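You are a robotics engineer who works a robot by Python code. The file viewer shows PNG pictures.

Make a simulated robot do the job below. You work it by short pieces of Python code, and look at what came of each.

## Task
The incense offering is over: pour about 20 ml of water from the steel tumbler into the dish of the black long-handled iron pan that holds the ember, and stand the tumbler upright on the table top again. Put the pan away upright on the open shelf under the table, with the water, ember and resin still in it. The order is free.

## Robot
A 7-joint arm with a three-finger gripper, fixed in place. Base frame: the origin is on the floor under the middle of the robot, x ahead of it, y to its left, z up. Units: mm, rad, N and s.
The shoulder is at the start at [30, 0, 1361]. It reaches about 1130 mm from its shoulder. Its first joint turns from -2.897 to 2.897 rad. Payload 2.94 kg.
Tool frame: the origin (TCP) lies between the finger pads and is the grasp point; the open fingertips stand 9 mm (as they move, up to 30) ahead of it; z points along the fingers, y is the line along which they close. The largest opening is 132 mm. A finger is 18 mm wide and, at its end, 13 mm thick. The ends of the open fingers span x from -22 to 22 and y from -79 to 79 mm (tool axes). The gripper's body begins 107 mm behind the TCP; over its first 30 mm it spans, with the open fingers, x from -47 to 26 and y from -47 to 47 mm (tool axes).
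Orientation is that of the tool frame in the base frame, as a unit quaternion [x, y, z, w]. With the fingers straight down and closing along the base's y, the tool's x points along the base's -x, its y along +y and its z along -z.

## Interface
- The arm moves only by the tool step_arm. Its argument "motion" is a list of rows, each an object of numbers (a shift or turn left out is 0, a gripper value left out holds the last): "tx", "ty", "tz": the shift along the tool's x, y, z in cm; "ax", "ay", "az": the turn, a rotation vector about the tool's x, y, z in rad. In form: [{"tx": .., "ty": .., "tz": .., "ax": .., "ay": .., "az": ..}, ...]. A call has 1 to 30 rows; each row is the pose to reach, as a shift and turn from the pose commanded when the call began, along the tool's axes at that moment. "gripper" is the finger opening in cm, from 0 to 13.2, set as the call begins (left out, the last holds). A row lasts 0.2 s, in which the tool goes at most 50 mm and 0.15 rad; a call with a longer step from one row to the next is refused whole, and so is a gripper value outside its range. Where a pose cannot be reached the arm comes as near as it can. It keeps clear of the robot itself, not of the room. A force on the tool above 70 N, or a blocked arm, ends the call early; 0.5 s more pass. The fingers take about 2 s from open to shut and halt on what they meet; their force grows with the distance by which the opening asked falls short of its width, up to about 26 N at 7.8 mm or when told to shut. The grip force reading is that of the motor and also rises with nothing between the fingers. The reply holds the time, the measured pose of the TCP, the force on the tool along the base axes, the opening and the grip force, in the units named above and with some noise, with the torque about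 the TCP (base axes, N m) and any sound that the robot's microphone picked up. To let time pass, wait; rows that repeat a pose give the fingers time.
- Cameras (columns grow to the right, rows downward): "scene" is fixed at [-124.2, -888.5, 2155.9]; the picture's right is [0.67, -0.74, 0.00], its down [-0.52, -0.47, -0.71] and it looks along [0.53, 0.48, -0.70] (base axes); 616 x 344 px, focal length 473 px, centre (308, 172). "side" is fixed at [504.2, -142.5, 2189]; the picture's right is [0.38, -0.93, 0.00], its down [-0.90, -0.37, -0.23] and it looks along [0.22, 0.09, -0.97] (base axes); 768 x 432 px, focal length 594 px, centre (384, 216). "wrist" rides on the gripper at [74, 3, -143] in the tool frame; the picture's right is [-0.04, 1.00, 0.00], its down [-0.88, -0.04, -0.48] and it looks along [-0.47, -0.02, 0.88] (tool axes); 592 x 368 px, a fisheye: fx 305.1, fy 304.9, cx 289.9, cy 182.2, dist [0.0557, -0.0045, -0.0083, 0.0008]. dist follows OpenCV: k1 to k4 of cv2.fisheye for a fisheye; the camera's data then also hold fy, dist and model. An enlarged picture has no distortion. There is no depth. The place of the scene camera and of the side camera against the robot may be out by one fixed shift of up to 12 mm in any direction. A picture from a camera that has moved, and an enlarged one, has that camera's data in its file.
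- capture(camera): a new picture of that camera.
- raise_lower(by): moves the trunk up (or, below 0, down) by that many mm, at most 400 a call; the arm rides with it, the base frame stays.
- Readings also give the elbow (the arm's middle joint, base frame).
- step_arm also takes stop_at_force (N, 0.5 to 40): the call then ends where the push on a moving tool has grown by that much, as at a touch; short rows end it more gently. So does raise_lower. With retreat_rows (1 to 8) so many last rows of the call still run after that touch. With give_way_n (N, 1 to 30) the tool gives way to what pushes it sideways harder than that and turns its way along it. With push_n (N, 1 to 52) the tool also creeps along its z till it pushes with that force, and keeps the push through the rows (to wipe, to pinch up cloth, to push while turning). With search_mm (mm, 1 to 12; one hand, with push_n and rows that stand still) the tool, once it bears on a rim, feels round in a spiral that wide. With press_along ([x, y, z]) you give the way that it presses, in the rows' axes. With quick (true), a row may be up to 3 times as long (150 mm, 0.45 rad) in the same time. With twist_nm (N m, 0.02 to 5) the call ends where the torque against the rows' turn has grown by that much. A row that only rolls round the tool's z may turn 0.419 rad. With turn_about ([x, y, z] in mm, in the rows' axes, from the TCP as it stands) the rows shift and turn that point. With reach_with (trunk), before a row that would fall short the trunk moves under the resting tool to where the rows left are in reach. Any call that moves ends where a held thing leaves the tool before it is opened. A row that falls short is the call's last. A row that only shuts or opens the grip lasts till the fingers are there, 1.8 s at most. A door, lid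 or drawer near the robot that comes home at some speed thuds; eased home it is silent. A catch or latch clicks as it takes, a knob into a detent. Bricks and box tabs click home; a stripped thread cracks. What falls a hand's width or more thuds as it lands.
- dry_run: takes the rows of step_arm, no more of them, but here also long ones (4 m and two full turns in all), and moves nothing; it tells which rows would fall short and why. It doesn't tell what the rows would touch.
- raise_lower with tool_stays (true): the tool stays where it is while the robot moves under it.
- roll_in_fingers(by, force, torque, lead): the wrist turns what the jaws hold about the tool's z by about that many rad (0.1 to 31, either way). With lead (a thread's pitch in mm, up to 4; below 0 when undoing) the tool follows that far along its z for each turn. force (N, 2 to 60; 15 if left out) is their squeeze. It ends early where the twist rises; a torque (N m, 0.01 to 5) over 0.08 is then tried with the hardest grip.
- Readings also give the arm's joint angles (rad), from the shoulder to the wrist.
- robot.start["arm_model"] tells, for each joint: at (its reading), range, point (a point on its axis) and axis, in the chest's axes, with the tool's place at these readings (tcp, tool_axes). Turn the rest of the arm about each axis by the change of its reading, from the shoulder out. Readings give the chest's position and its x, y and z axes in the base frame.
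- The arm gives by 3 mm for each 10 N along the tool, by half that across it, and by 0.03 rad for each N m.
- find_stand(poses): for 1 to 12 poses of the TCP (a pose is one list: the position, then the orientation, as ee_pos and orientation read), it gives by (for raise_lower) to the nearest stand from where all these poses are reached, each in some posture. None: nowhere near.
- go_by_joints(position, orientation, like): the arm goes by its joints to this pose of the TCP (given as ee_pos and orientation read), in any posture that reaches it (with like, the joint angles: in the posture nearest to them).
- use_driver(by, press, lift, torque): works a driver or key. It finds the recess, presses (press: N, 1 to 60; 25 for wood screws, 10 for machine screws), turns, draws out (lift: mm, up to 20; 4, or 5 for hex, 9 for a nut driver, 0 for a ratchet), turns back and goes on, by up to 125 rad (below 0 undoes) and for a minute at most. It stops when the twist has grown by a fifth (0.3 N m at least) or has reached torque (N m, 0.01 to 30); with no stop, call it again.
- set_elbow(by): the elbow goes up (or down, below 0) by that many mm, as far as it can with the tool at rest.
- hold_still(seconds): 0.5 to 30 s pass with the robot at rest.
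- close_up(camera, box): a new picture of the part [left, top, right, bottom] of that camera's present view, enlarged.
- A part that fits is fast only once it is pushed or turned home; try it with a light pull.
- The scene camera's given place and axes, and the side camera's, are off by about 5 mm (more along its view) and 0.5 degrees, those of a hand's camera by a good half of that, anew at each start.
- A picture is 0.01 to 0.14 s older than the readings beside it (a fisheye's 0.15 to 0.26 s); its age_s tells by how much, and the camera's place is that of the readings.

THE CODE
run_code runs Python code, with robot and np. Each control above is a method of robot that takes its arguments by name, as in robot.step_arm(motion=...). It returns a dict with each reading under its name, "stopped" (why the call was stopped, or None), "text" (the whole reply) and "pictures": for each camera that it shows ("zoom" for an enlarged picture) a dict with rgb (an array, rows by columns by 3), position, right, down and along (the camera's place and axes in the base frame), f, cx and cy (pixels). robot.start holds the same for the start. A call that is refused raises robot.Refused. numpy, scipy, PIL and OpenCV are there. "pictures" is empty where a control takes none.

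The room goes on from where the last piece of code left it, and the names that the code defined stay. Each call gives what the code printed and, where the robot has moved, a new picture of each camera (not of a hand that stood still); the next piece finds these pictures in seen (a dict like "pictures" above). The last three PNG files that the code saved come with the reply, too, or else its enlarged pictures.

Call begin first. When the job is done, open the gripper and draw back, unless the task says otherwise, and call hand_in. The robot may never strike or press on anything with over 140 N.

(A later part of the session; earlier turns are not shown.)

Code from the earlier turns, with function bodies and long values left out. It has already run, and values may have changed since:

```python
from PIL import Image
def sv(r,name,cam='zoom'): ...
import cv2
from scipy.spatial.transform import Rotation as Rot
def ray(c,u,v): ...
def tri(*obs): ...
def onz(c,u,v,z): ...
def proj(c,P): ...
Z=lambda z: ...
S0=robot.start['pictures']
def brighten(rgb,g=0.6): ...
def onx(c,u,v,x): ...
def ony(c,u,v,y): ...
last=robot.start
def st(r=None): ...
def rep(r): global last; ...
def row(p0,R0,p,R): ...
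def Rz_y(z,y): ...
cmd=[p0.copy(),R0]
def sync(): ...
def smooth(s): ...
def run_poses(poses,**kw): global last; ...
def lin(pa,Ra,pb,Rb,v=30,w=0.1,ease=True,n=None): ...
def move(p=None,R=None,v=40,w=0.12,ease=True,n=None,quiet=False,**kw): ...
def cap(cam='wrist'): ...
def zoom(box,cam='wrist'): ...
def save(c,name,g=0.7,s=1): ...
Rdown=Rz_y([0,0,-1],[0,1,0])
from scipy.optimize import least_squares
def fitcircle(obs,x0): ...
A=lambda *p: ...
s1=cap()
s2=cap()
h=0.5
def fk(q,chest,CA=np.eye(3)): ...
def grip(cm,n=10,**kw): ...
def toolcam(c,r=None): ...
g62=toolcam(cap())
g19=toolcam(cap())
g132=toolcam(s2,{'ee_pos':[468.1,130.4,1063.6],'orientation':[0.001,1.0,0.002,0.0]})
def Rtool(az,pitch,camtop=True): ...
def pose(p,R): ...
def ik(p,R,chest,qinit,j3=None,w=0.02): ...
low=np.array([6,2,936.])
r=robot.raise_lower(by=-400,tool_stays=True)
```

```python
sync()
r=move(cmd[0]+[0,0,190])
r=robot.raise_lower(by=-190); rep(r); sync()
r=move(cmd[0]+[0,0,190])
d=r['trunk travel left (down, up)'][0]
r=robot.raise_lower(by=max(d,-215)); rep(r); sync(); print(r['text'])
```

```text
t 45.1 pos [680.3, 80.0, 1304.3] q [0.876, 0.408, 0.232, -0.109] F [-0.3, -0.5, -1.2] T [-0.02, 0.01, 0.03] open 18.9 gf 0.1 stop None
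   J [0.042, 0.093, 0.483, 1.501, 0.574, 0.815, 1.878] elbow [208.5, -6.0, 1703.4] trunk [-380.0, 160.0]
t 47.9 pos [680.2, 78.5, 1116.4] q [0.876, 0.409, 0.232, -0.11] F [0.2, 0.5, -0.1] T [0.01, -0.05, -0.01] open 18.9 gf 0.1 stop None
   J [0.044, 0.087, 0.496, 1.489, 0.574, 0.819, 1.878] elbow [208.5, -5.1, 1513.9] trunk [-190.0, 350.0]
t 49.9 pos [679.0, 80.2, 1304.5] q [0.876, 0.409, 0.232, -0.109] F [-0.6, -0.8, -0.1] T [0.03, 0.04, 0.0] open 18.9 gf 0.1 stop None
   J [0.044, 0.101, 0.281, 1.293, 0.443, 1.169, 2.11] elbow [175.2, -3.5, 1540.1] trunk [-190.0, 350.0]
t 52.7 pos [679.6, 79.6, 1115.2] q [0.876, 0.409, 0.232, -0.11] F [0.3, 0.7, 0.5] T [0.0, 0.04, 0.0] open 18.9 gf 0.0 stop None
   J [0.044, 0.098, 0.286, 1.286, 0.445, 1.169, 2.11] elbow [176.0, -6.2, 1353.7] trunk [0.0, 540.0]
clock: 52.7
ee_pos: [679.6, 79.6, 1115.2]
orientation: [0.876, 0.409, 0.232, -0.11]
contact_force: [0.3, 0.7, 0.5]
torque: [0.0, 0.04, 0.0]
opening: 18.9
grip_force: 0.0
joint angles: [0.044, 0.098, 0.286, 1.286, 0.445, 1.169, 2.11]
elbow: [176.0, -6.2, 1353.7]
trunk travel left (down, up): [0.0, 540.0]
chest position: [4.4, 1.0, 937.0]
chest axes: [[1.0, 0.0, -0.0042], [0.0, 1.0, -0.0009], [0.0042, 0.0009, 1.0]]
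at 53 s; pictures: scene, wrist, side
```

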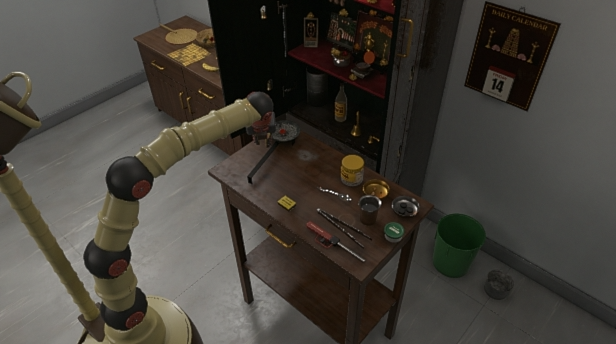

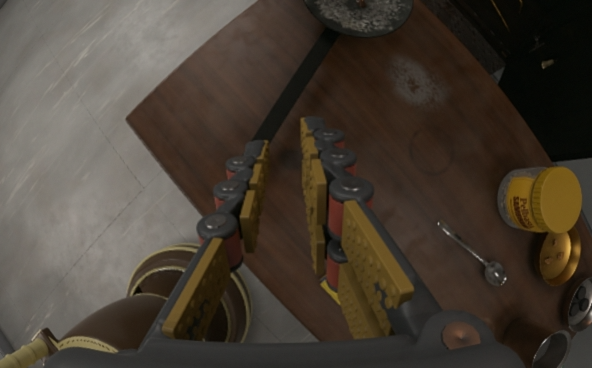

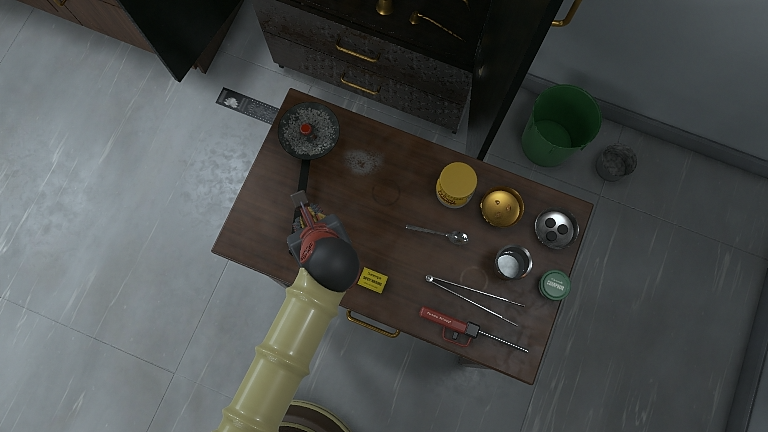

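```python
BOX={'top':([567,-454,883],[989,292,910]),'apron':([585,-442,768],[972,246,885]),'drh':([550,-162,825],[590,-28,842]),
     'legFL':([585,202,0],[629,246,885]),'legFR':([585,-442,0],[629,-398,885]),'legBL':([928,202,0],[972,246,885]),'legBR':([928,-442,0],[972,-398,885]),'shelf':([596,-430,325],[960,235,352])}
def dbox(P,b):
    lo,hi=map(np.array,b);return np.linalg.norm(np.maximum(np.maximum(lo-P,P-hi),0),axis=-1)
def clear(q,chest):
    P,R=fk(q,chest);out={}
    segs={'upper':(P[2],P[3],68),'fore':(P[3],P[5],52),'hand':(P[5],P[7]+R.apply([0,0,-125]),55),'cam':(P[7]+R.apply([85,0,-155]),P[7]+R.apply([40,0,-165]),28)}
    for n,(a,b,rad) in segs.items():
        S=a+np.linspace(0,1,30)[:,None]*(b-a)
        d={kk:dbox(S,bb).min()-rad for kk,bb in BOX.items()};kk=min(d,key=d.get);out[n]=(kk,int(d[kk]))
    return out
def clr(): print('   clear',clear(last['joint angles'],np.array(last['chest position'])))
way=[([560,-50,1030],60,40),([440,-260,1000],70,40),([440,-260,700],70,40),([440,-260,460],70,40),([600,-190,440],55,40),([760,-100,440],40,40),([760,-100,392],40,40)]
print(robot.dry_run(motion=[row(cmd[0],cmd[1],p,Rtool(a,b)) for p,a,b in way])['text'])
for p,a,b in way[:3]:
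    r=move(p,Rtool(a,b)); clr()
    if r['stopped']: break
```

```text
every row is in reach
t 55.4 pos [560.8, -51.6, 1028.9] q [0.785, 0.454, 0.366, -0.21] F [0.5, -0.1, -0.6] T [0.01, 0.02, -0.02] open 18.9 gf 0.0 stop None
   J [0.494, -0.131, 0.517, 1.646, 0.937, 1.255, 1.22] elbow [110.2, -43.8, 1349.6] trunk [0.0, 540.0]
   clear {'upper': ('top', 548), 'fore': ('top', 266), 'hand': ('top', 159), 'cam': ('top', 241)}
t 58.2 pos [440.8, -261.5, 999.2] q [0.742, 0.519, 0.349, -0.24] F [0.3, 0.5, 0.0] T [0.03, 0.02, 0.0] open 18.9 gf 0.1 stop None
   J [0.932, 0.087, 0.492, 1.466, 0.703, 1.648, 0.838] elbow [135.9, -141.7, 1324.5] trunk [0.0, 540.0]
   clear {'upper': ('top', 515), 'fore': ('top', 282), 'hand': ('top', 184), 'cam': ('top', 256)}
t 61.1 pos [440.5, -259.7, 698.8] q [0.743, 0.519, 0.346, -0.242] F [0.0, -1.1, -0.1] T [0.01, 0.0, -0.01] open 18.9 gf 0.1 stop None
   J [0.929, 0.401, 0.728, 1.447, 0.745, 1.244, 0.489] elbow [215.2, -245.0, 1197.4] trunk [0.0, 540.0]
   clear {'upper': ('top', 393), 'fore': ('top', 150), 'hand': ('apron', 126), 'cam': ('top', 126)}
at 61 s; pictures: scene, wrist, side
```

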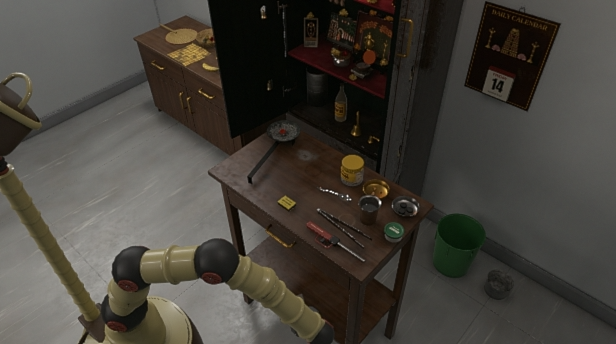

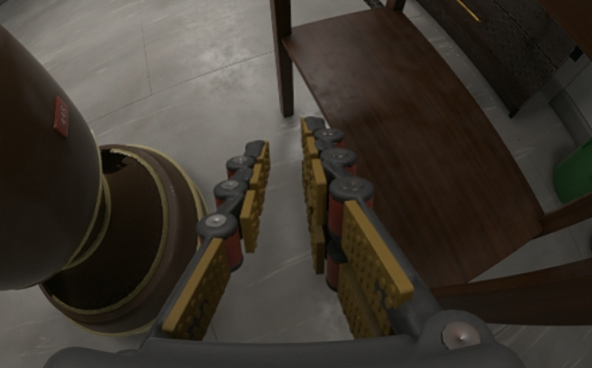

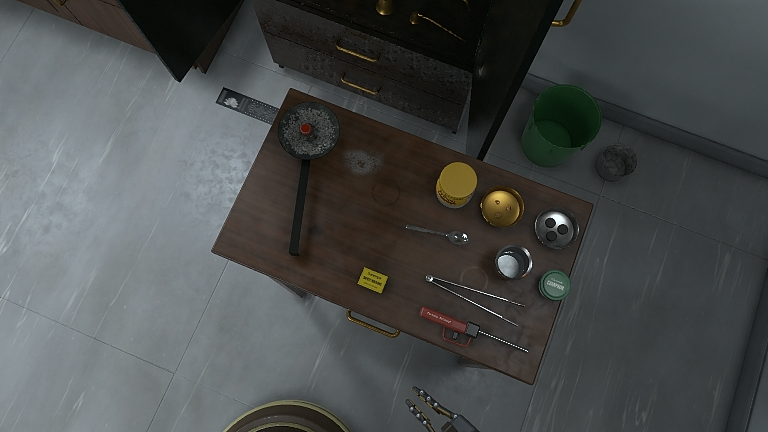

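```python
s3=cap(); save(s3,'a1.png',s=2)
for p,a,b in [([440,-260,480],70,40),([520,-225,470],62,40),([600,-190,460],55,40)]:
    r=move(p,Rtool(a,b),stop_at_force=None) if False else move(p,Rtool(a,b)); clr()
    if r['stopped']: break
s4=cap(); save(s4,'a2.png',s=2)
```

```text
t 63.3 pos [440.9, -259.5, 478.4] q [0.743, 0.519, 0.346, -0.243] F [1.0, -0.4, -0.6] T [-0.04, 0.02, -0.03] open 18.9 gf 0.1 stop None
   J [0.929, 0.824, 0.819, 1.154, 0.812, 1.087, 0.323] elbow [261.8, -306.8, 1028.8] trunk [0.0, 540.0]
   clear {'upper': ('top', 264), 'fore': ('legFR', 168), 'hand': ('legFR', 132), 'cam': ('legFR', 158)}
t 64.5 pos [521.9, -226.5, 470.0] q [0.776, 0.467, 0.365, -0.217] F [0.0, 0.4, 0.3] T [-0.01, 0.0, 0.02] open 18.9 gf 0.1 stop None
   J [0.803, 0.843, 0.824, 1.129, 1.031, 1.019, 0.379] elbow [295.6, -276.9, 1019.7] trunk [0.0, 540.0]
   clear {'upper': ('top', 226), 'fore': ('legFR', 112), 'hand': ('legFR', 83), 'cam': ('legFR', 111)}
t 65.8 pos [599.4, -191.0, 459.7] q [0.804, 0.419, 0.374, -0.196] F [0.4, 0.2, 0.1] T [-0.04, 0.04, -0.04] open 18.9 gf 0.0 stop None
   J [0.672, 0.883, 0.813, 1.08, 1.229, 0.948, 0.449] elbow [333.8, -240.7, 1004.5] trunk [0.0, 540.0]
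   clear {'upper': ('top', 186), 'fore': ('legFR', 58), 'hand': ('legFR', 50), 'cam': ('legFR', 100)}
at 66 s; pictures: scene, wrist, side, a1.png, a2.png
```

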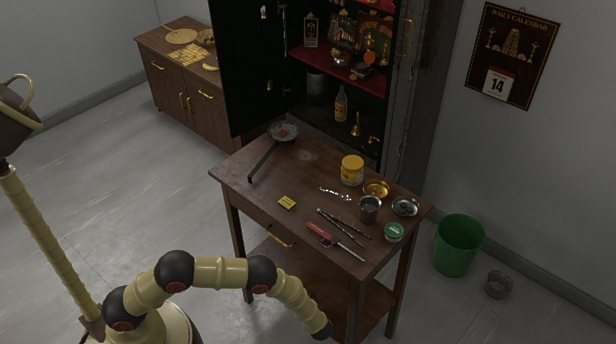

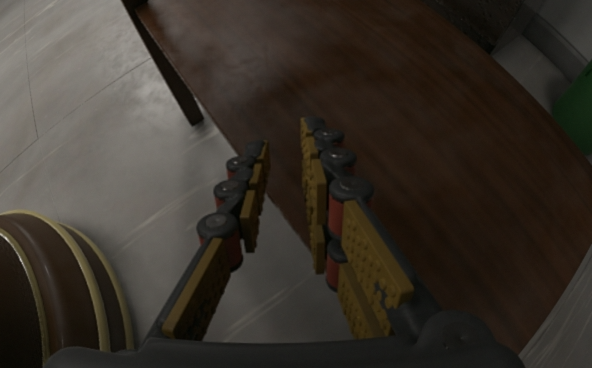

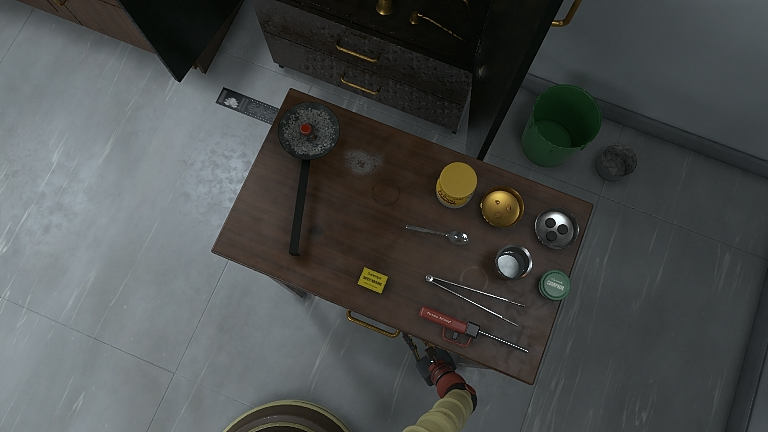

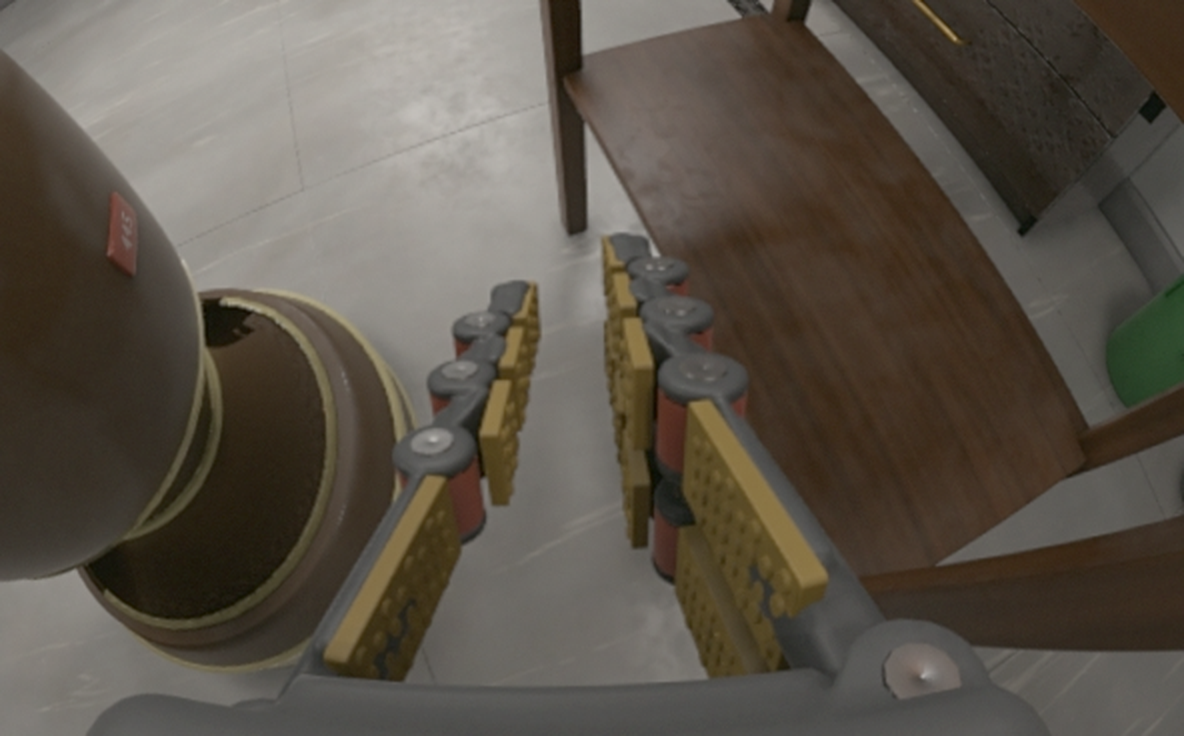

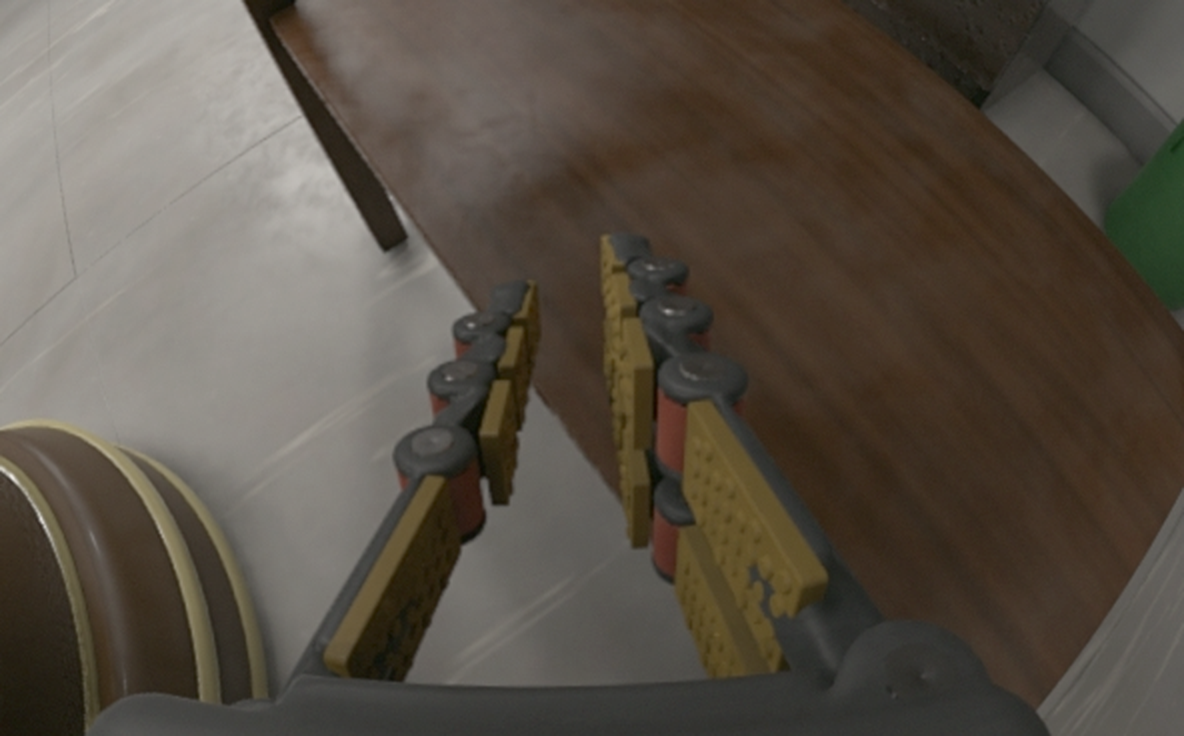

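```python
print('shelf FL',tri((s3,565*h,77*h),(s4,270*h,18*h),(s1,910*h,205*h),(s2,634*h,206*h)))
print('shelf FL',tri((s3,565*h,77*h),(s4,270*h,18*h)))
print('foot FL',tri((s3,570*h,235*h),(s4,385*h,251*h)))
for zs in (345,355):
    print(zs,'back',onz(s3,805*h,25*h,zs),onz(s3,1088*h,428*h,zs),onz(s4,985*h,110*h,zs),onz(s4,1110*h,240*h,zs),'front',onz(s3,640*h,220*h,zs),onz(s4,600*h,472*h,zs),'right',onz(s3,1000*h,522*h,zs),onz(s4,1110*h,610*h,zs))
for p,a,b in [([600,-110,455],52,40),([680,-60,445],46,40),([730,-35,440],42,40),([765,-20,435],40,40)]:
    r=move(p,Rtool(a,b)); clr()
    if r['stopped'] or min(v[1] for v in clear(last['joint angles'],np.array(last['chest position'])).values())<35: break
s5=cap()
```

```text
shelf FL (array([597.9, 202.3, 357.9]), [4.4, 1.2, 1.3, 2.8])
shelf FL (array([598.2, 212.7, 350.8]), [2.1, 2.1])
foot FL (array([590.6, 225.9,  -3. ]), [1.1, 1.1])
345 back [936.  208.4 345. ] [ 934.2 -392.2  345. ] [ 949.  -172.9  345. ] [ 943.3 -292.9  345. ] front [591.8  -8.2 345. ] [ 598.  -201.8  345. ] right [ 776.6 -418.6  345. ] [ 754.1 -423.6  345. ]
355 back [925.8 197.9 355. ] [ 924.  -390.8  355. ] [ 934.3 -175.6  355. ] [ 928.9 -291.1  355. ] front [588.4 -14.4 355. ] [ 596.8 -203.4  355. ] right [ 769.5 -416.7  355. ] [ 746.9 -416.8  355. ]
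t 67.0 pos [599.7, -108.9, 455.2] q [0.814, 0.399, 0.378, -0.188] F [-0.5, -0.3, -0.3] T [0.01, 0.04, 0.03] open 18.9 gf 0.0 stop None
   J [0.548, 0.782, 0.932, 1.169, 1.466, 0.871, 0.335] elbow [348.5, -192.6, 1017.6] trunk [0.0, 540.0]
   clear {'upper': ('top', 180), 'fore': ('apron', 98), 'hand': ('legFR', 112), 'cam': ('apron', 117)}
t 68.2 pos [682.6, -61.8, 442.7] q [0.833, 0.357, 0.388, -0.165] F [-0.5, -0.7, -0.1] T [0.01, 0.0, 0.04] open 18.9 gf 0.0 stop None
   J [0.391, 0.85, 0.902, 1.073, 1.669, 0.799, 0.407] elbow [382.1, -146.9, 998.2] trunk [0.0, 540.0]
   clear {'upper': ('top', 139), 'fore': ('drh', 40), 'hand': ('apron', 98), 'cam': ('apron', 124)}
t 69.6 pos [734.4, -34.0, 440.7] q [0.845, 0.329, 0.394, -0.151] F [0.7, 0.0, -1.0] T [0.01, 0.0, 0.01] open 18.9 gf 0.1 stop None
   J [0.304, 0.902, 0.867, 1.004, 1.775, 0.738, 0.466] elbow [398.1, -113.9, 987.6] trunk [0.0, 540.0]
   clear {'upper': ('top', 118), 'fore': ('drh', 13), 'hand': ('apron', 94), 'cam': ('apron', 127)}
at 70 s; pictures: scene, wrist, side
```

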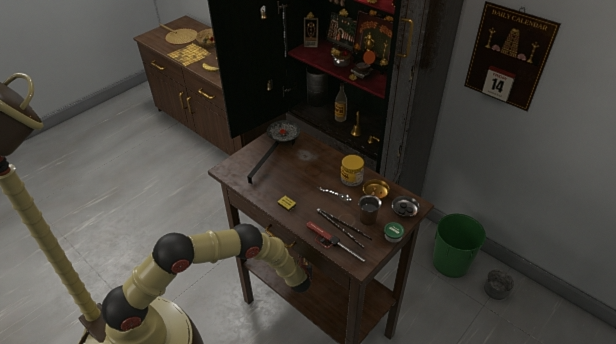

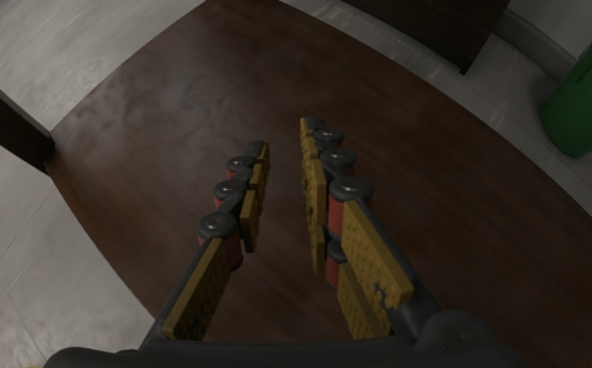

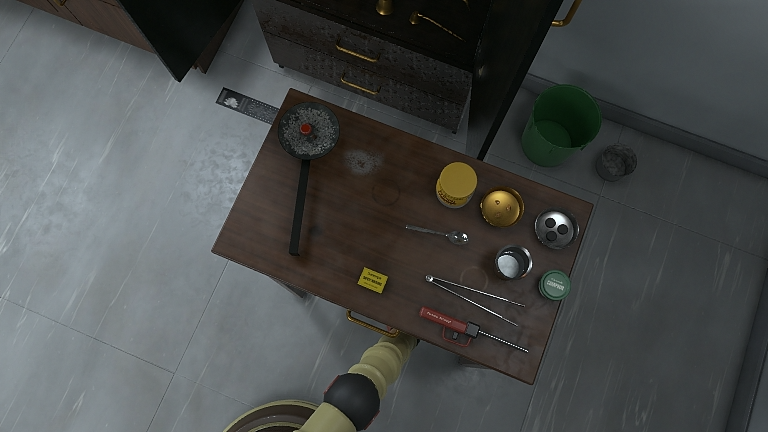

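```python
r=move([700,-80,430],Rtool(44,40)); clr()
r=robot.set_elbow(by=-70); rep(r); clr(); print(r['text'])
for j3 in (0.9,1.1,1.2,1.3):
  for p,az in [([765,-20,410],40),([765,-100,410],40),([765,-100,392],40),([750,-60,410],45),([785,-130,410],30)]:
    q,P,e=ik(np.array(p,float),Rtool(az,40),low,last['joint angles'],j3); print(j3,p,az,q.round(2),round(e,1),clear(q,low))
```

```text
t 70.7 pos [701.1, -80.7, 431.7] q [0.841, 0.34, 0.392, -0.157] F [-0.8, 0.3, 0.9] T [-0.03, 0.0, 0.01] open 18.9 gf 0.1 stop None
   J [0.403, 0.916, 0.866, 1.018, 1.672, 0.787, 0.442] elbow [385.1, -150.8, 984.4] trunk [0.0, 540.0]
   clear {'upper': ('top', 128), 'fore': ('drh', 40), 'hand': ('apron', 108), 'cam': ('apron', 138)}
t 72.3 pos [701.1, -80.4, 431.9] q [0.841, 0.34, 0.391, -0.158] F [-0.8, -0.4, -0.3] T [0.02, -0.03, -0.01] open 18.9 gf 0.0 stop None
   J [0.403, 0.749, 1.592, 0.155, 1.367, 0.805, 0.873] elbow [288.2, -109.6, 912.4] trunk [0.0, 540.0]
   clear {'upper': ('drh', 202), 'fore': ('apron', 78), 'hand': ('apron', 108), 'cam': ('apron', 138)}
clock: 72.3
ee_pos: [701.1, -80.4, 431.9]
orientation: [0.841, 0.34, 0.391, -0.158]
contact_force: [-0.8, -0.4, -0.3]
torque: [0.02, -0.03, -0.01]
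opening: 18.9
grip_force: 0.0
joint angles: [0.403, 0.749, 1.592, 0.155, 1.367, 0.805, 0.873]
elbow: [288.2, -109.6, 912.4]
trunk travel left (down, up): [0.0, 540.0]
chest position: [4.4, -0.7, 931.6]
chest axes: [[1.0, 0.0, -0.0049], [0.0, 1.0, 0.0007], [0.0049, -0.0007, 1.0]]
0.9 [765, -20, 410] 40 [0.26 1.02 0.9  0.79 1.78 0.69 0.56] 0.0 {'upper': ('top', 98), 'fore': ('drh', 18), 'hand': ('shelf', 83), 'cam': ('apron', 165)}
0.9 [765, -100, 410] 40 [0.38 1.06 0.9  0.68 1.58 0.74 0.68] 0.0 {'upper': ('top', 111), 'fore': ('apron', 29), 'hand': ('shelf', 83), 'cam': ('apron', 165)}
0.9 [765, -100, 392] 40 [0.38 1.11 0.9  0.63 1.57 0.74 0.69] 0.0 {'upper': ('drh', 106), 'fore': ('apron', 39), 'hand': ('shelf', 65), 'cam': ('shelf', 148)}
0.9 [750, -60, 410] 45 [0.34 1.04 0.9  0.73 1.57 0.76 0.63] 0.0 {'upper': ('top', 106), 'fore': ('drh', 26), 'hand': ('shelf', 83), 'cam': ('apron', 165)}
0.9 [785, -130, 410] 30 [0.38 1.06 0.9  0.68 1.74 0.65 0.67] 0.0 {'upper': ('top', 111), 'fore': ('apron', 29), 'hand': ('shelf', 83), 'cam': ('apron', 165)}
1.1 [765, -20, 410] 40 [0.26 0.96 1.1  0.57 1.69 0.68 0.68] 0.0 {'upper': ('top', 120), 'fore': ('apron', 32), 'hand': ('shelf', 83), 'cam': ('apron', 165)}
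1.1 [765, -100, 410] 40 [0.38 1.02 1.1  0.44 1.49 0.74 0.8 ] 0.0 {'upper': ('drh', 128), 'fore': ('apron', 42), 'hand': ('shelf', 83), 'cam': ('apron', 165)}
1.1 [765, -100, 392] 40 [0.38 1.08 1.1  0.38 1.48 0.74 0.81] 0.0 {'upper': ('drh', 125), 'fore': ('apron', 54), 'hand': ('shelf', 65), 'cam': ('shelf', 148)}
1.1 [750, -60, 410] 45 [0.34 0.99 1.1  0.51 1.49 0.76 0.74] 0.0 {'upper': ('drh', 126), 'fore': ('apron', 39), 'hand': ('shelf', 83), 'cam': ('apron', 165)}
1.1 [785, -130, 410] 30 [0.38 1.02 1.1  0.44 1.63 0.65 0.8 ] 0.0 {'upper': ('drh', 128), 'fore': ('apron', 42), 'hand': ('shelf', 83), 'cam': ('apron', 165)}
1.2 [765, -20, 410] 40 [0.26 0.95 1.2  0.45 1.64 0.67 0.75] 0.0 {'upper': ('drh', 130), 'fore': ('apron', 39), 'hand': ('shelf', 83), 'cam': ('apron', 165)}
1.2 [765, -100, 410] 40 [0.38 1.01 1.2  0.3  1.44 0.75 0.87] 0.0 {'upper': ('drh', 138), 'fore': ('apron', 50), 'hand': ('shelf', 83), 'cam': ('apron', 165)}
1.2 [765, -100, 392] 40 [0.38 1.07 1.2  0.23 1.42 0.75 0.89] 0.0 {'upper': ('drh', 138), 'fore': ('apron', 63), 'hand': ('shelf', 65), 'cam': ('shelf', 148)}
1.2 [750, -60, 410] 45 [0.34 0.98 1.2  0.38 1.44 0.77 0.81] 0.0 {'upper': ('drh', 135), 'fore': ('apron', 46), 'hand': ('shelf', 83), 'cam': ('apron', 165)}
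1.2 [785, -130, 410] 30 [0.38 1.01 1.2  0.3  1.57 0.64 0.88] 0.0 {'upper': ('drh', 138), 'fore': ('apron', 50), 'hand': ('shelf', 83), 'cam': ('apron', 165)}
1.3 [765, -20, 410] 40 [0.26 0.94 1.3  0.31 1.57 0.67 0.83] 0.0 {'upper': ('drh', 140), 'fore': ('apron', 47), 'hand': ('shelf', 83), 'cam': ('apron', 165)}
1.3 [765, -100, 410] 40 [0.38 1.02 1.3  0.13 1.37 0.76 0.96] 0.0 {'upper': ('drh', 151), 'fore': ('apron', 59), 'hand': ('shelf', 83), 'cam': ('apron', 165)}
1.3 [765, -100, 392] 40 [0.38 1.09 1.3  0.04 1.35 0.76 0.99] 0.0 {'upper': ('drh', 154), 'fore': ('apron', 74), 'hand': ('shelf', 65), 'cam': ('shelf', 148)}
1.3 [750, -60, 410] 45 [0.34 0.98 1.3  0.22 1.39 0.78 0.88] 0.0 {'upper': ('drh', 147), 'fore': ('apron', 55), 'hand': ('shelf', 83), 'cam': ('apron', 165)}
1.3 [785, -130, 410] 30 [0.38 1.02 1.3  0.13 1.49 0.65 0.98] 0.0 {'upper': ('drh', 151), 'fore': ('apron', 59), 'hand': ('shelf', 83), 'cam': ('apron', 165)}
at 72 s; pictures: scene, wrist, side
```

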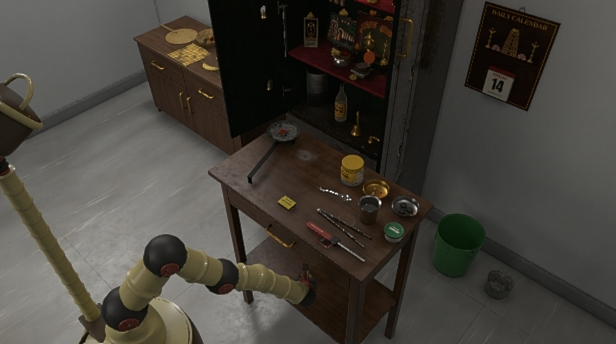

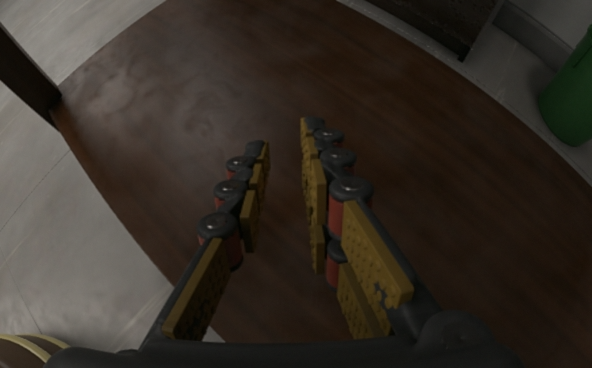

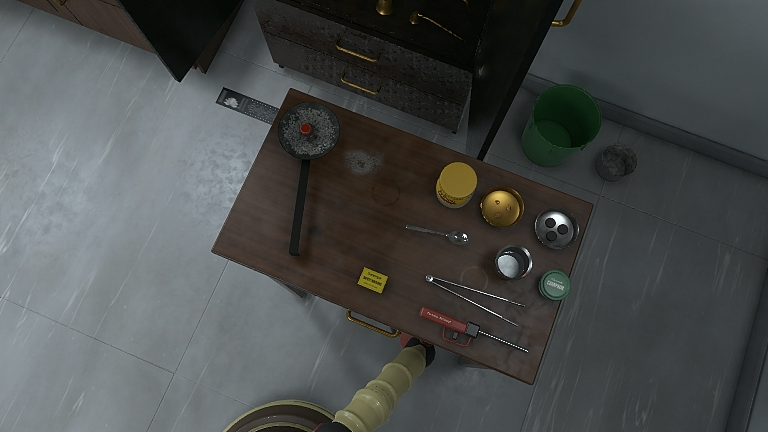

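```python
sync()
r=move([760,-80,415],Rtool(40,40),v=25); clr()
r=move([760,-80,372],v=2.5,ease=False,stop_at_force=3); clr(); print(r['text'])
ptouch=st()[0]
r=move([ptouch[0],ptouch[1],420],v=15); clr()
```

```text
t 73.7 pos [761.2, -80.7, 414.1] q [0.851, 0.311, 0.397, -0.145] F [-0.1, 0.3, -0.2] T [0.03, 0.01, -0.03] open 18.9 gf 0.1 stop None
   J [0.356, 0.935, 1.292, 0.284, 1.468, 0.737, 0.86] elbow [344.6, -117.2, 898.5] trunk [0.0, 540.0]
   clear {'upper': ('drh', 149), 'fore': ('apron', 49), 'hand': ('shelf', 94), 'cam': ('apron', 153)}
t 77.1 pos [761.9, -80.2, 382.9] q [0.851, 0.311, 0.397, -0.145] F [-0.4, 0.8, 0.5] T [0.0, -0.01, -0.01] open 18.9 gf 0.1 stop stopped in row 14: the force on the tool changed by as much as was asked; the commanded pose now lies on the row's line, as far along as the tool got
   J [0.356, 1.051, 1.194, 0.3, 1.506, 0.733, 0.81] elbow [350.1, -121.3, 876.9] trunk [-3.0, 537.0]
   clear {'upper': ('drh', 134), 'fore': ('apron', 62), 'hand': ('shelf', 64), 'cam': ('shelf', 147)}
clock: 77.1
ee_pos: [761.9, -80.2, 382.9]
orientation: [0.851, 0.311, 0.397, -0.145]
contact_force: [-0.4, 0.8, 0.5]
torque: [0.0, -0.01, -0.01]
opening: 18.9
grip_force: 0.1
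joint angles: [0.356, 1.051, 1.194, 0.3, 1.506, 0.733, 0.81]
elbow: [350.1, -121.3, 876.9]
joints allow a turn about the tool's z of: [2.443, -3.84]
trunk travel left (down, up): [-3.0, 537.0]
chest position: [5.7, -0.5, 938.2]
chest axes: [[1.0, 0.0, -0.0057], [0.0, 1.0, 0.0007], [0.0057, -0.0007, 1.0]]
stopped in row 14: the force on the tool changed by as much as was asked; the commanded pose now lies on the row's line, as far along as the tool got
t 78.3 pos [760.8, -81.4, 420.6] q [0.852, 0.31, 0.397, -0.144] F [0.7, -0.4, 0.6] T [0.0, 0.02, 0.01] open 18.9 gf 0.1 stop None
   J [0.358, 0.925, 1.246, 0.367, 1.494, 0.735, 0.824] elbow [347.1, -118.4, 912.3] trunk [-3.0, 537.0]
   clear {'upper': ('drh', 147), 'fore': ('apron', 41), 'hand': ('shelf', 101), 'cam': ('apron', 147)}
at 78 s; pictures: scene, wrist, side
```

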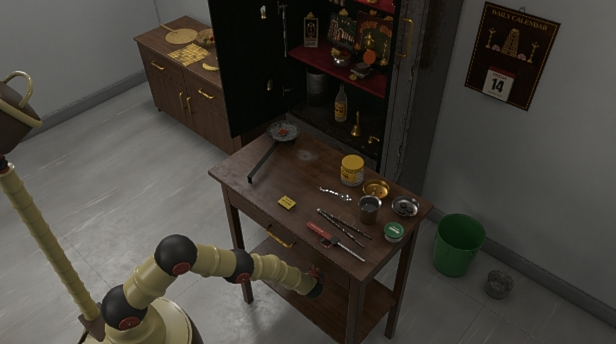

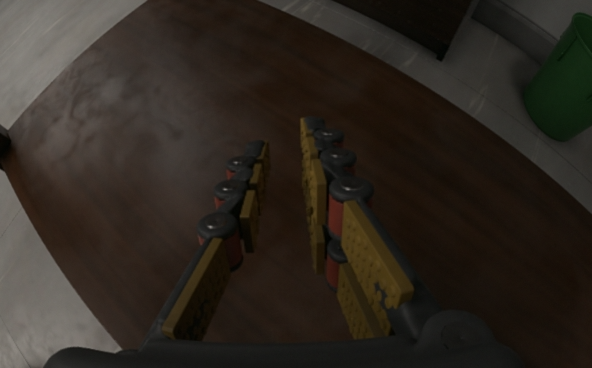

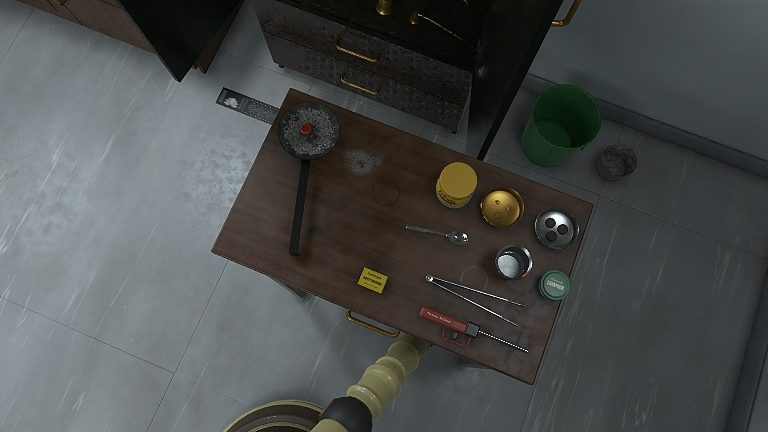

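```python
for p,a,b in [([680,-100,425],46,40),([560,-140,440],58,40),([440,-220,480],70,40),([440,-220,760],70,40),([440,-220,1040],70,40),([600,0,1060],50,40),([740,120,1040],30,40)]:
    r=move(p,Rtool(a,b)); clr()
    if r['stopped']: break
```

```text
t 79.5 pos [680.4, -100.4, 426.1] q [0.835, 0.351, 0.39, -0.165] F [0.0, 0.3, 1.0] T [0.03, -0.01, 0.01] open 18.9 gf 0.1 stop None
   J [0.457, 0.775, 1.379, 0.469, 1.426, 0.831, 0.688] elbow [318.1, -142.8, 939.0] trunk [-3.0, 537.0]
   clear {'upper': ('top', 184), 'fore': ('apron', 79), 'hand': ('legFR', 100), 'cam': ('apron', 140)}
t 80.9 pos [559.2, -142.1, 438.3] q [0.792, 0.437, 0.373, -0.206] F [-0.2, -0.3, 0.3] T [-0.02, 0.0, 0.03] open 18.9 gf 0.0 stop None
   J [0.649, 0.63, 1.485, 0.565, 1.154, 0.997, 0.55] elbow [271.4, -182.9, 966.6] trunk [-3.0, 537.0]
   clear {'upper': ('top', 236), 'fore': ('legFR', 108), 'hand': ('legFR', 105), 'cam': ('apron', 143)}
t 83.2 pos [439.7, -216.8, 480.9] q [0.743, 0.519, 0.348, -0.24] F [0.2, 0.2, -0.6] T [-0.02, 0.0, 0.02] open 18.9 gf 0.0 stop None
   J [0.883, 0.56, 1.429, 0.686, 0.812, 1.157, 0.426] elbow [224.9, -237.9, 1003.4] trunk [2.0, 542.0]
   clear {'upper': ('top', 290), 'fore': ('legFR', 168), 'hand': ('legFR', 145), 'cam': ('legFR', 173)}
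t 86.5 pos [436.1, -218.9, 759.1] q [0.742, 0.519, 0.349, -0.24] F [0.1, 0.4, 0.0] T [0.0, 0.0, 0.0] open 18.9 gf 0.0 stop None
   J [0.89, -0.096, 1.375, 1.07, 0.737, 1.396, 0.661] elbow [158.3, -158.3, 1192.1] trunk [-8.0, 532.0]
   clear {'upper': ('top', 433), 'fore': ('top', 158), 'hand': ('top', 119), 'cam': ('top', 133)}
t 89.0 pos [436.9, -218.5, 1038.4] q [0.742, 0.52, 0.349, -0.241] F [-0.3, -0.4, 0.0] T [0.03, 0.0, 0.0] open 18.9 gf 0.0 stop None
   J [0.89, -0.29, 1.047, 1.096, 0.74, 1.765, 0.993] elbow [103.5, -95.1, 1288.4] trunk [-8.0, 532.0]
   clear {'upper': ('top', 532), 'fore': ('top', 317), 'hand': ('top', 217), 'cam': ('top', 291)}
t 92.2 pos [595.9, -0.1, 1060.8] q [0.821, 0.384, 0.383, -0.178] F [-0.3, 0.8, 0.0] T [0.02, 0.0, -0.02] open 18.9 gf 0.0 stop None
   J [0.351, -0.476, 1.023, 1.295, 0.922, 1.133, 1.574] elbow [75.4, -18.6, 1305.4] trunk [-4.0, 536.0]
   clear {'upper': ('top', 566), 'fore': ('top', 292), 'hand': ('top', 183), 'cam': ('top', 266)}
t 94.8 pos [737.8, 121.0, 1045.5] q [0.875, 0.233, 0.411, -0.107] F [0.9, 0.4, 0.1] T [0.0, 0.03, 0.02] open 18.9 gf 0.0 stop None
   J [-0.033, -0.241, 0.909, 1.201, 0.723, 0.576, 2.176] elbow [148.4, 5.7, 1298.7] trunk [-4.0, 536.0]
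   clear {'upper': ('top', 509), 'fore': ('top', 261), 'hand': ('top', 167), 'cam': ('top', 250)}
at 95 s; pictures: scene, wrist, side
```

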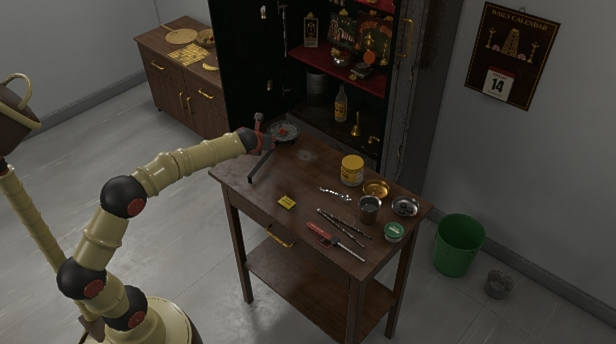

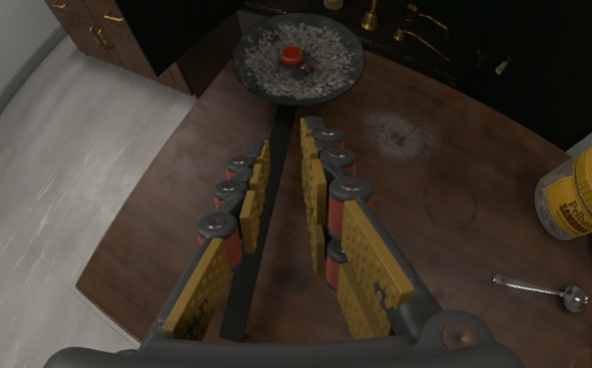

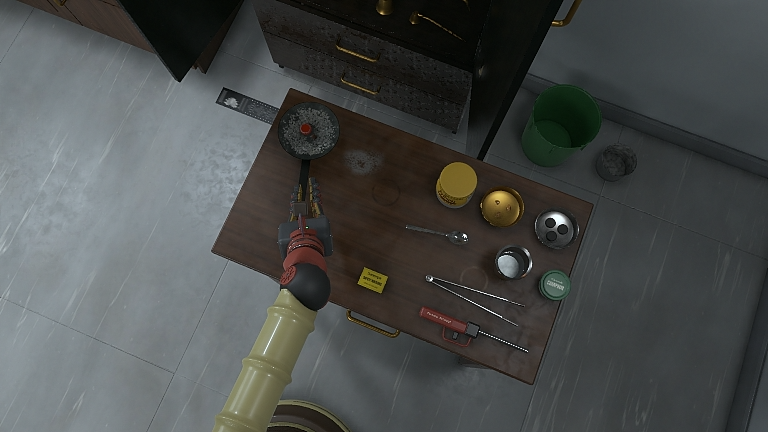

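```python
def meas(n=3):
    ps=[];qs=[]
    for i in range(n):
        r=robot.hold_still(seconds=0.5); ps.append(r['ee_pos']); qs.append(r['orientation'])
    global last; last=r
    return np.mean(ps,0),Rot.from_quat(qs).mean()
def goto(p,R,fix=True,**kw):
    r=move(p,R,quiet=True,**kw)
    if fix and not r['stopped']:
        pm,Rm=meas(2)
        if np.linalg.norm(pm-p)>1.0 or (Rm.inv()*R).magnitude()>0.005:
            cmd[0],cmd[1]=pm,Rm
            r=move(p,R,n=3,quiet=True)
    rep(r); return r
HE=np.array([629.8,114.6,943.9]); DC=np.array([889.9,190.,965.2]); AZ=np.degrees(np.arctan2(DC[1]-HE[1],DC[0]-HE[0]))
u=np.array([np.cos(np.radians(AZ)),np.sin(np.radians(AZ)),0])
Rg=Rtool(AZ,40)
pg=HE+u*180-Rg.apply([0,0,14]); print(AZ,pg)
r=goto(pg+np.array([0,0,45])-u*15,Rg,gripper=4.5,v=20,w=0.06)
c=cap()
def overlay(c,pts,name,s=2,g=0.7,col=(0,255,0)):
    im=cv2.resize(brighten(c['rgb'],g),None,fx=s,fy=s,interpolation=cv2.INTER_CUBIC)
    for P in pts:
        for x,y in proj(c,P): cv2.circle(im,(int(round(x*s)),int(round(y*s))),1,col,-1)
    Image.fromarray(im).save(name)
def circ(c3,r,n=72):
    th=np.linspace(0,2*np.pi,n,endpoint=False);return np.array(c3)+np.stack([r*np.cos(th),r*np.sin(th),0*th],1)
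def panpts(HE,DC):
    u=DC-HE;u[2]=0;u/=np.linalg.norm(u);n=np.array([-u[1],u[0],0]);s=np.linspace(0,200,41)[:,None]
    return [circ(DC,68.3),HE+u*s+n*9.25+[0,0,1.5],HE+u*s-n*9.25+[0,0,1.5]]
overlay(c,panpts(HE,DC),'a1.png'); p1=c
```

```text
16.166266186150537 [792.38185352 161.73061036 952.89902654]
t 99.2 pos [778.9, 156.4, 999.4] q [0.898, 0.127, 0.417, -0.058] F [-0.5, -0.4, 0.2] T [-0.02, 0.05, -0.04] open 44.5 gf 0.1 stop None
   J [-0.176, -0.059, 0.75, 1.292, 0.274, 0.3, 2.81] elbow [190.0, 27.0, 1303.3] trunk [2.0, 543.0]
at 99 s; pictures: scene, wrist, side, a1.png
```

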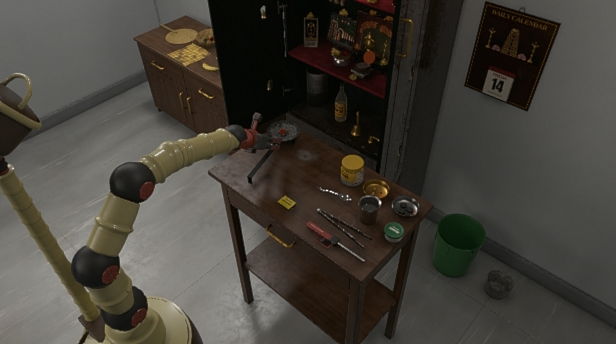

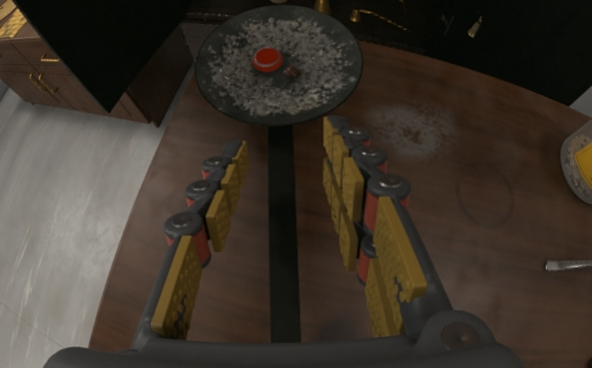

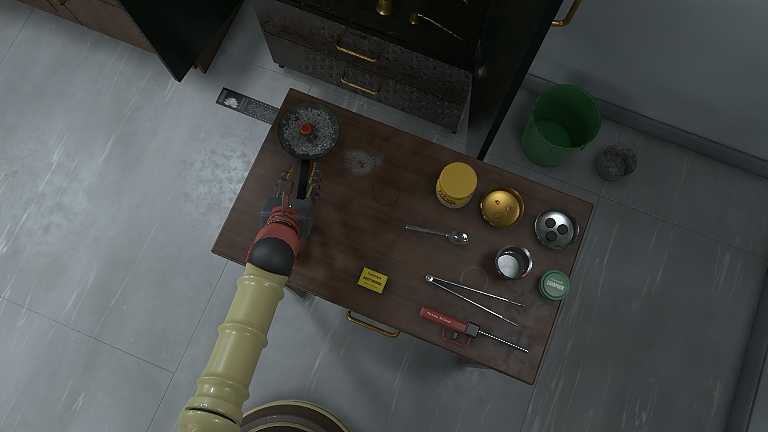

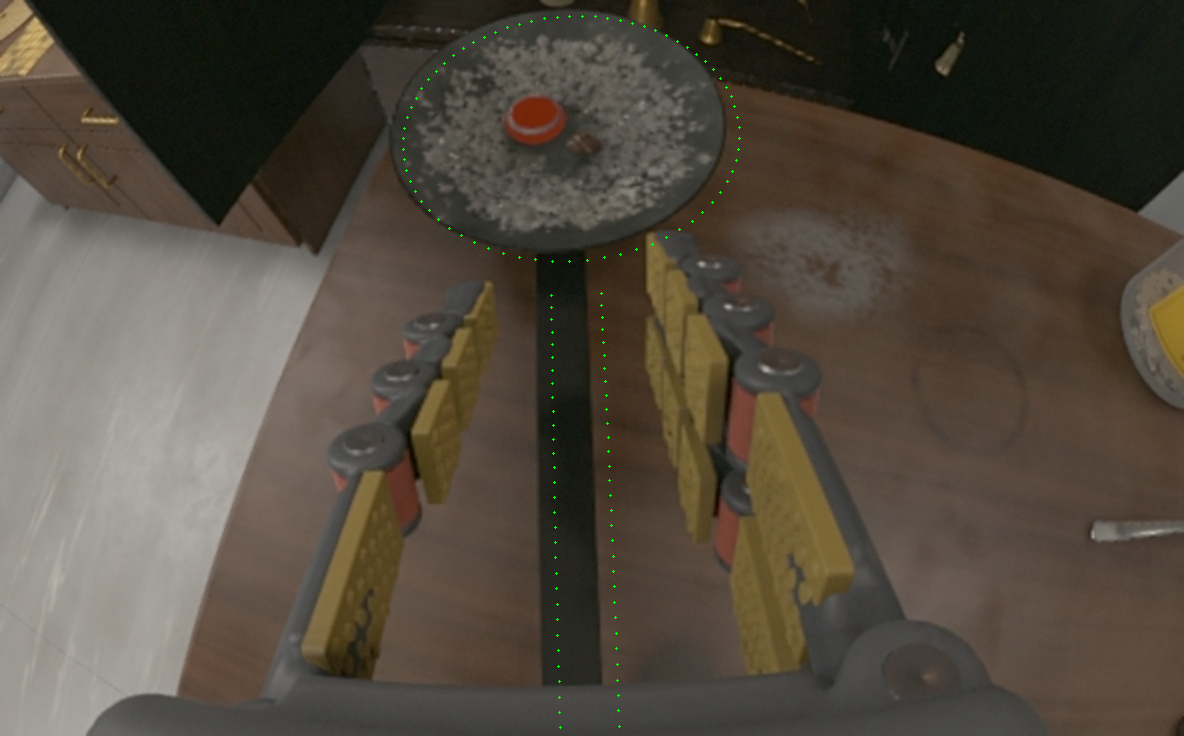

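```python
v5=zoom([190,0,370,140]); save(v5,'a1.png',s=1.5)
r=move([640,40,1050],Rtool(35,45))
p2=cap(); save(p2,'a2.png',s=2)
pp=proj(p2,HE)[0]; print(pp)
v6=zoom([pp[0]-45,pp[1]-45,pp[0]+45,pp[1]+45]); save(v6,'a3.png',s=1.5,g=0.5)
```

```text
t 101.4 pos [639.2, 40.5, 1051.9] q [0.882, 0.278, 0.362, -0.112] F [0.0, -0.6, 0.2] T [0.01, 0.01, -0.01] open 44.5 gf 0.0 stop None
   J [0.15, -0.403, 0.864, 1.396, 0.731, 0.805, 1.99] elbow [76.5, -6.3, 1321.5] trunk [2.0, 543.0]
[219.11591821 178.25319717]
at 101 s; pictures: scene, wrist, side, a1.png, a2.png, a3.png
```

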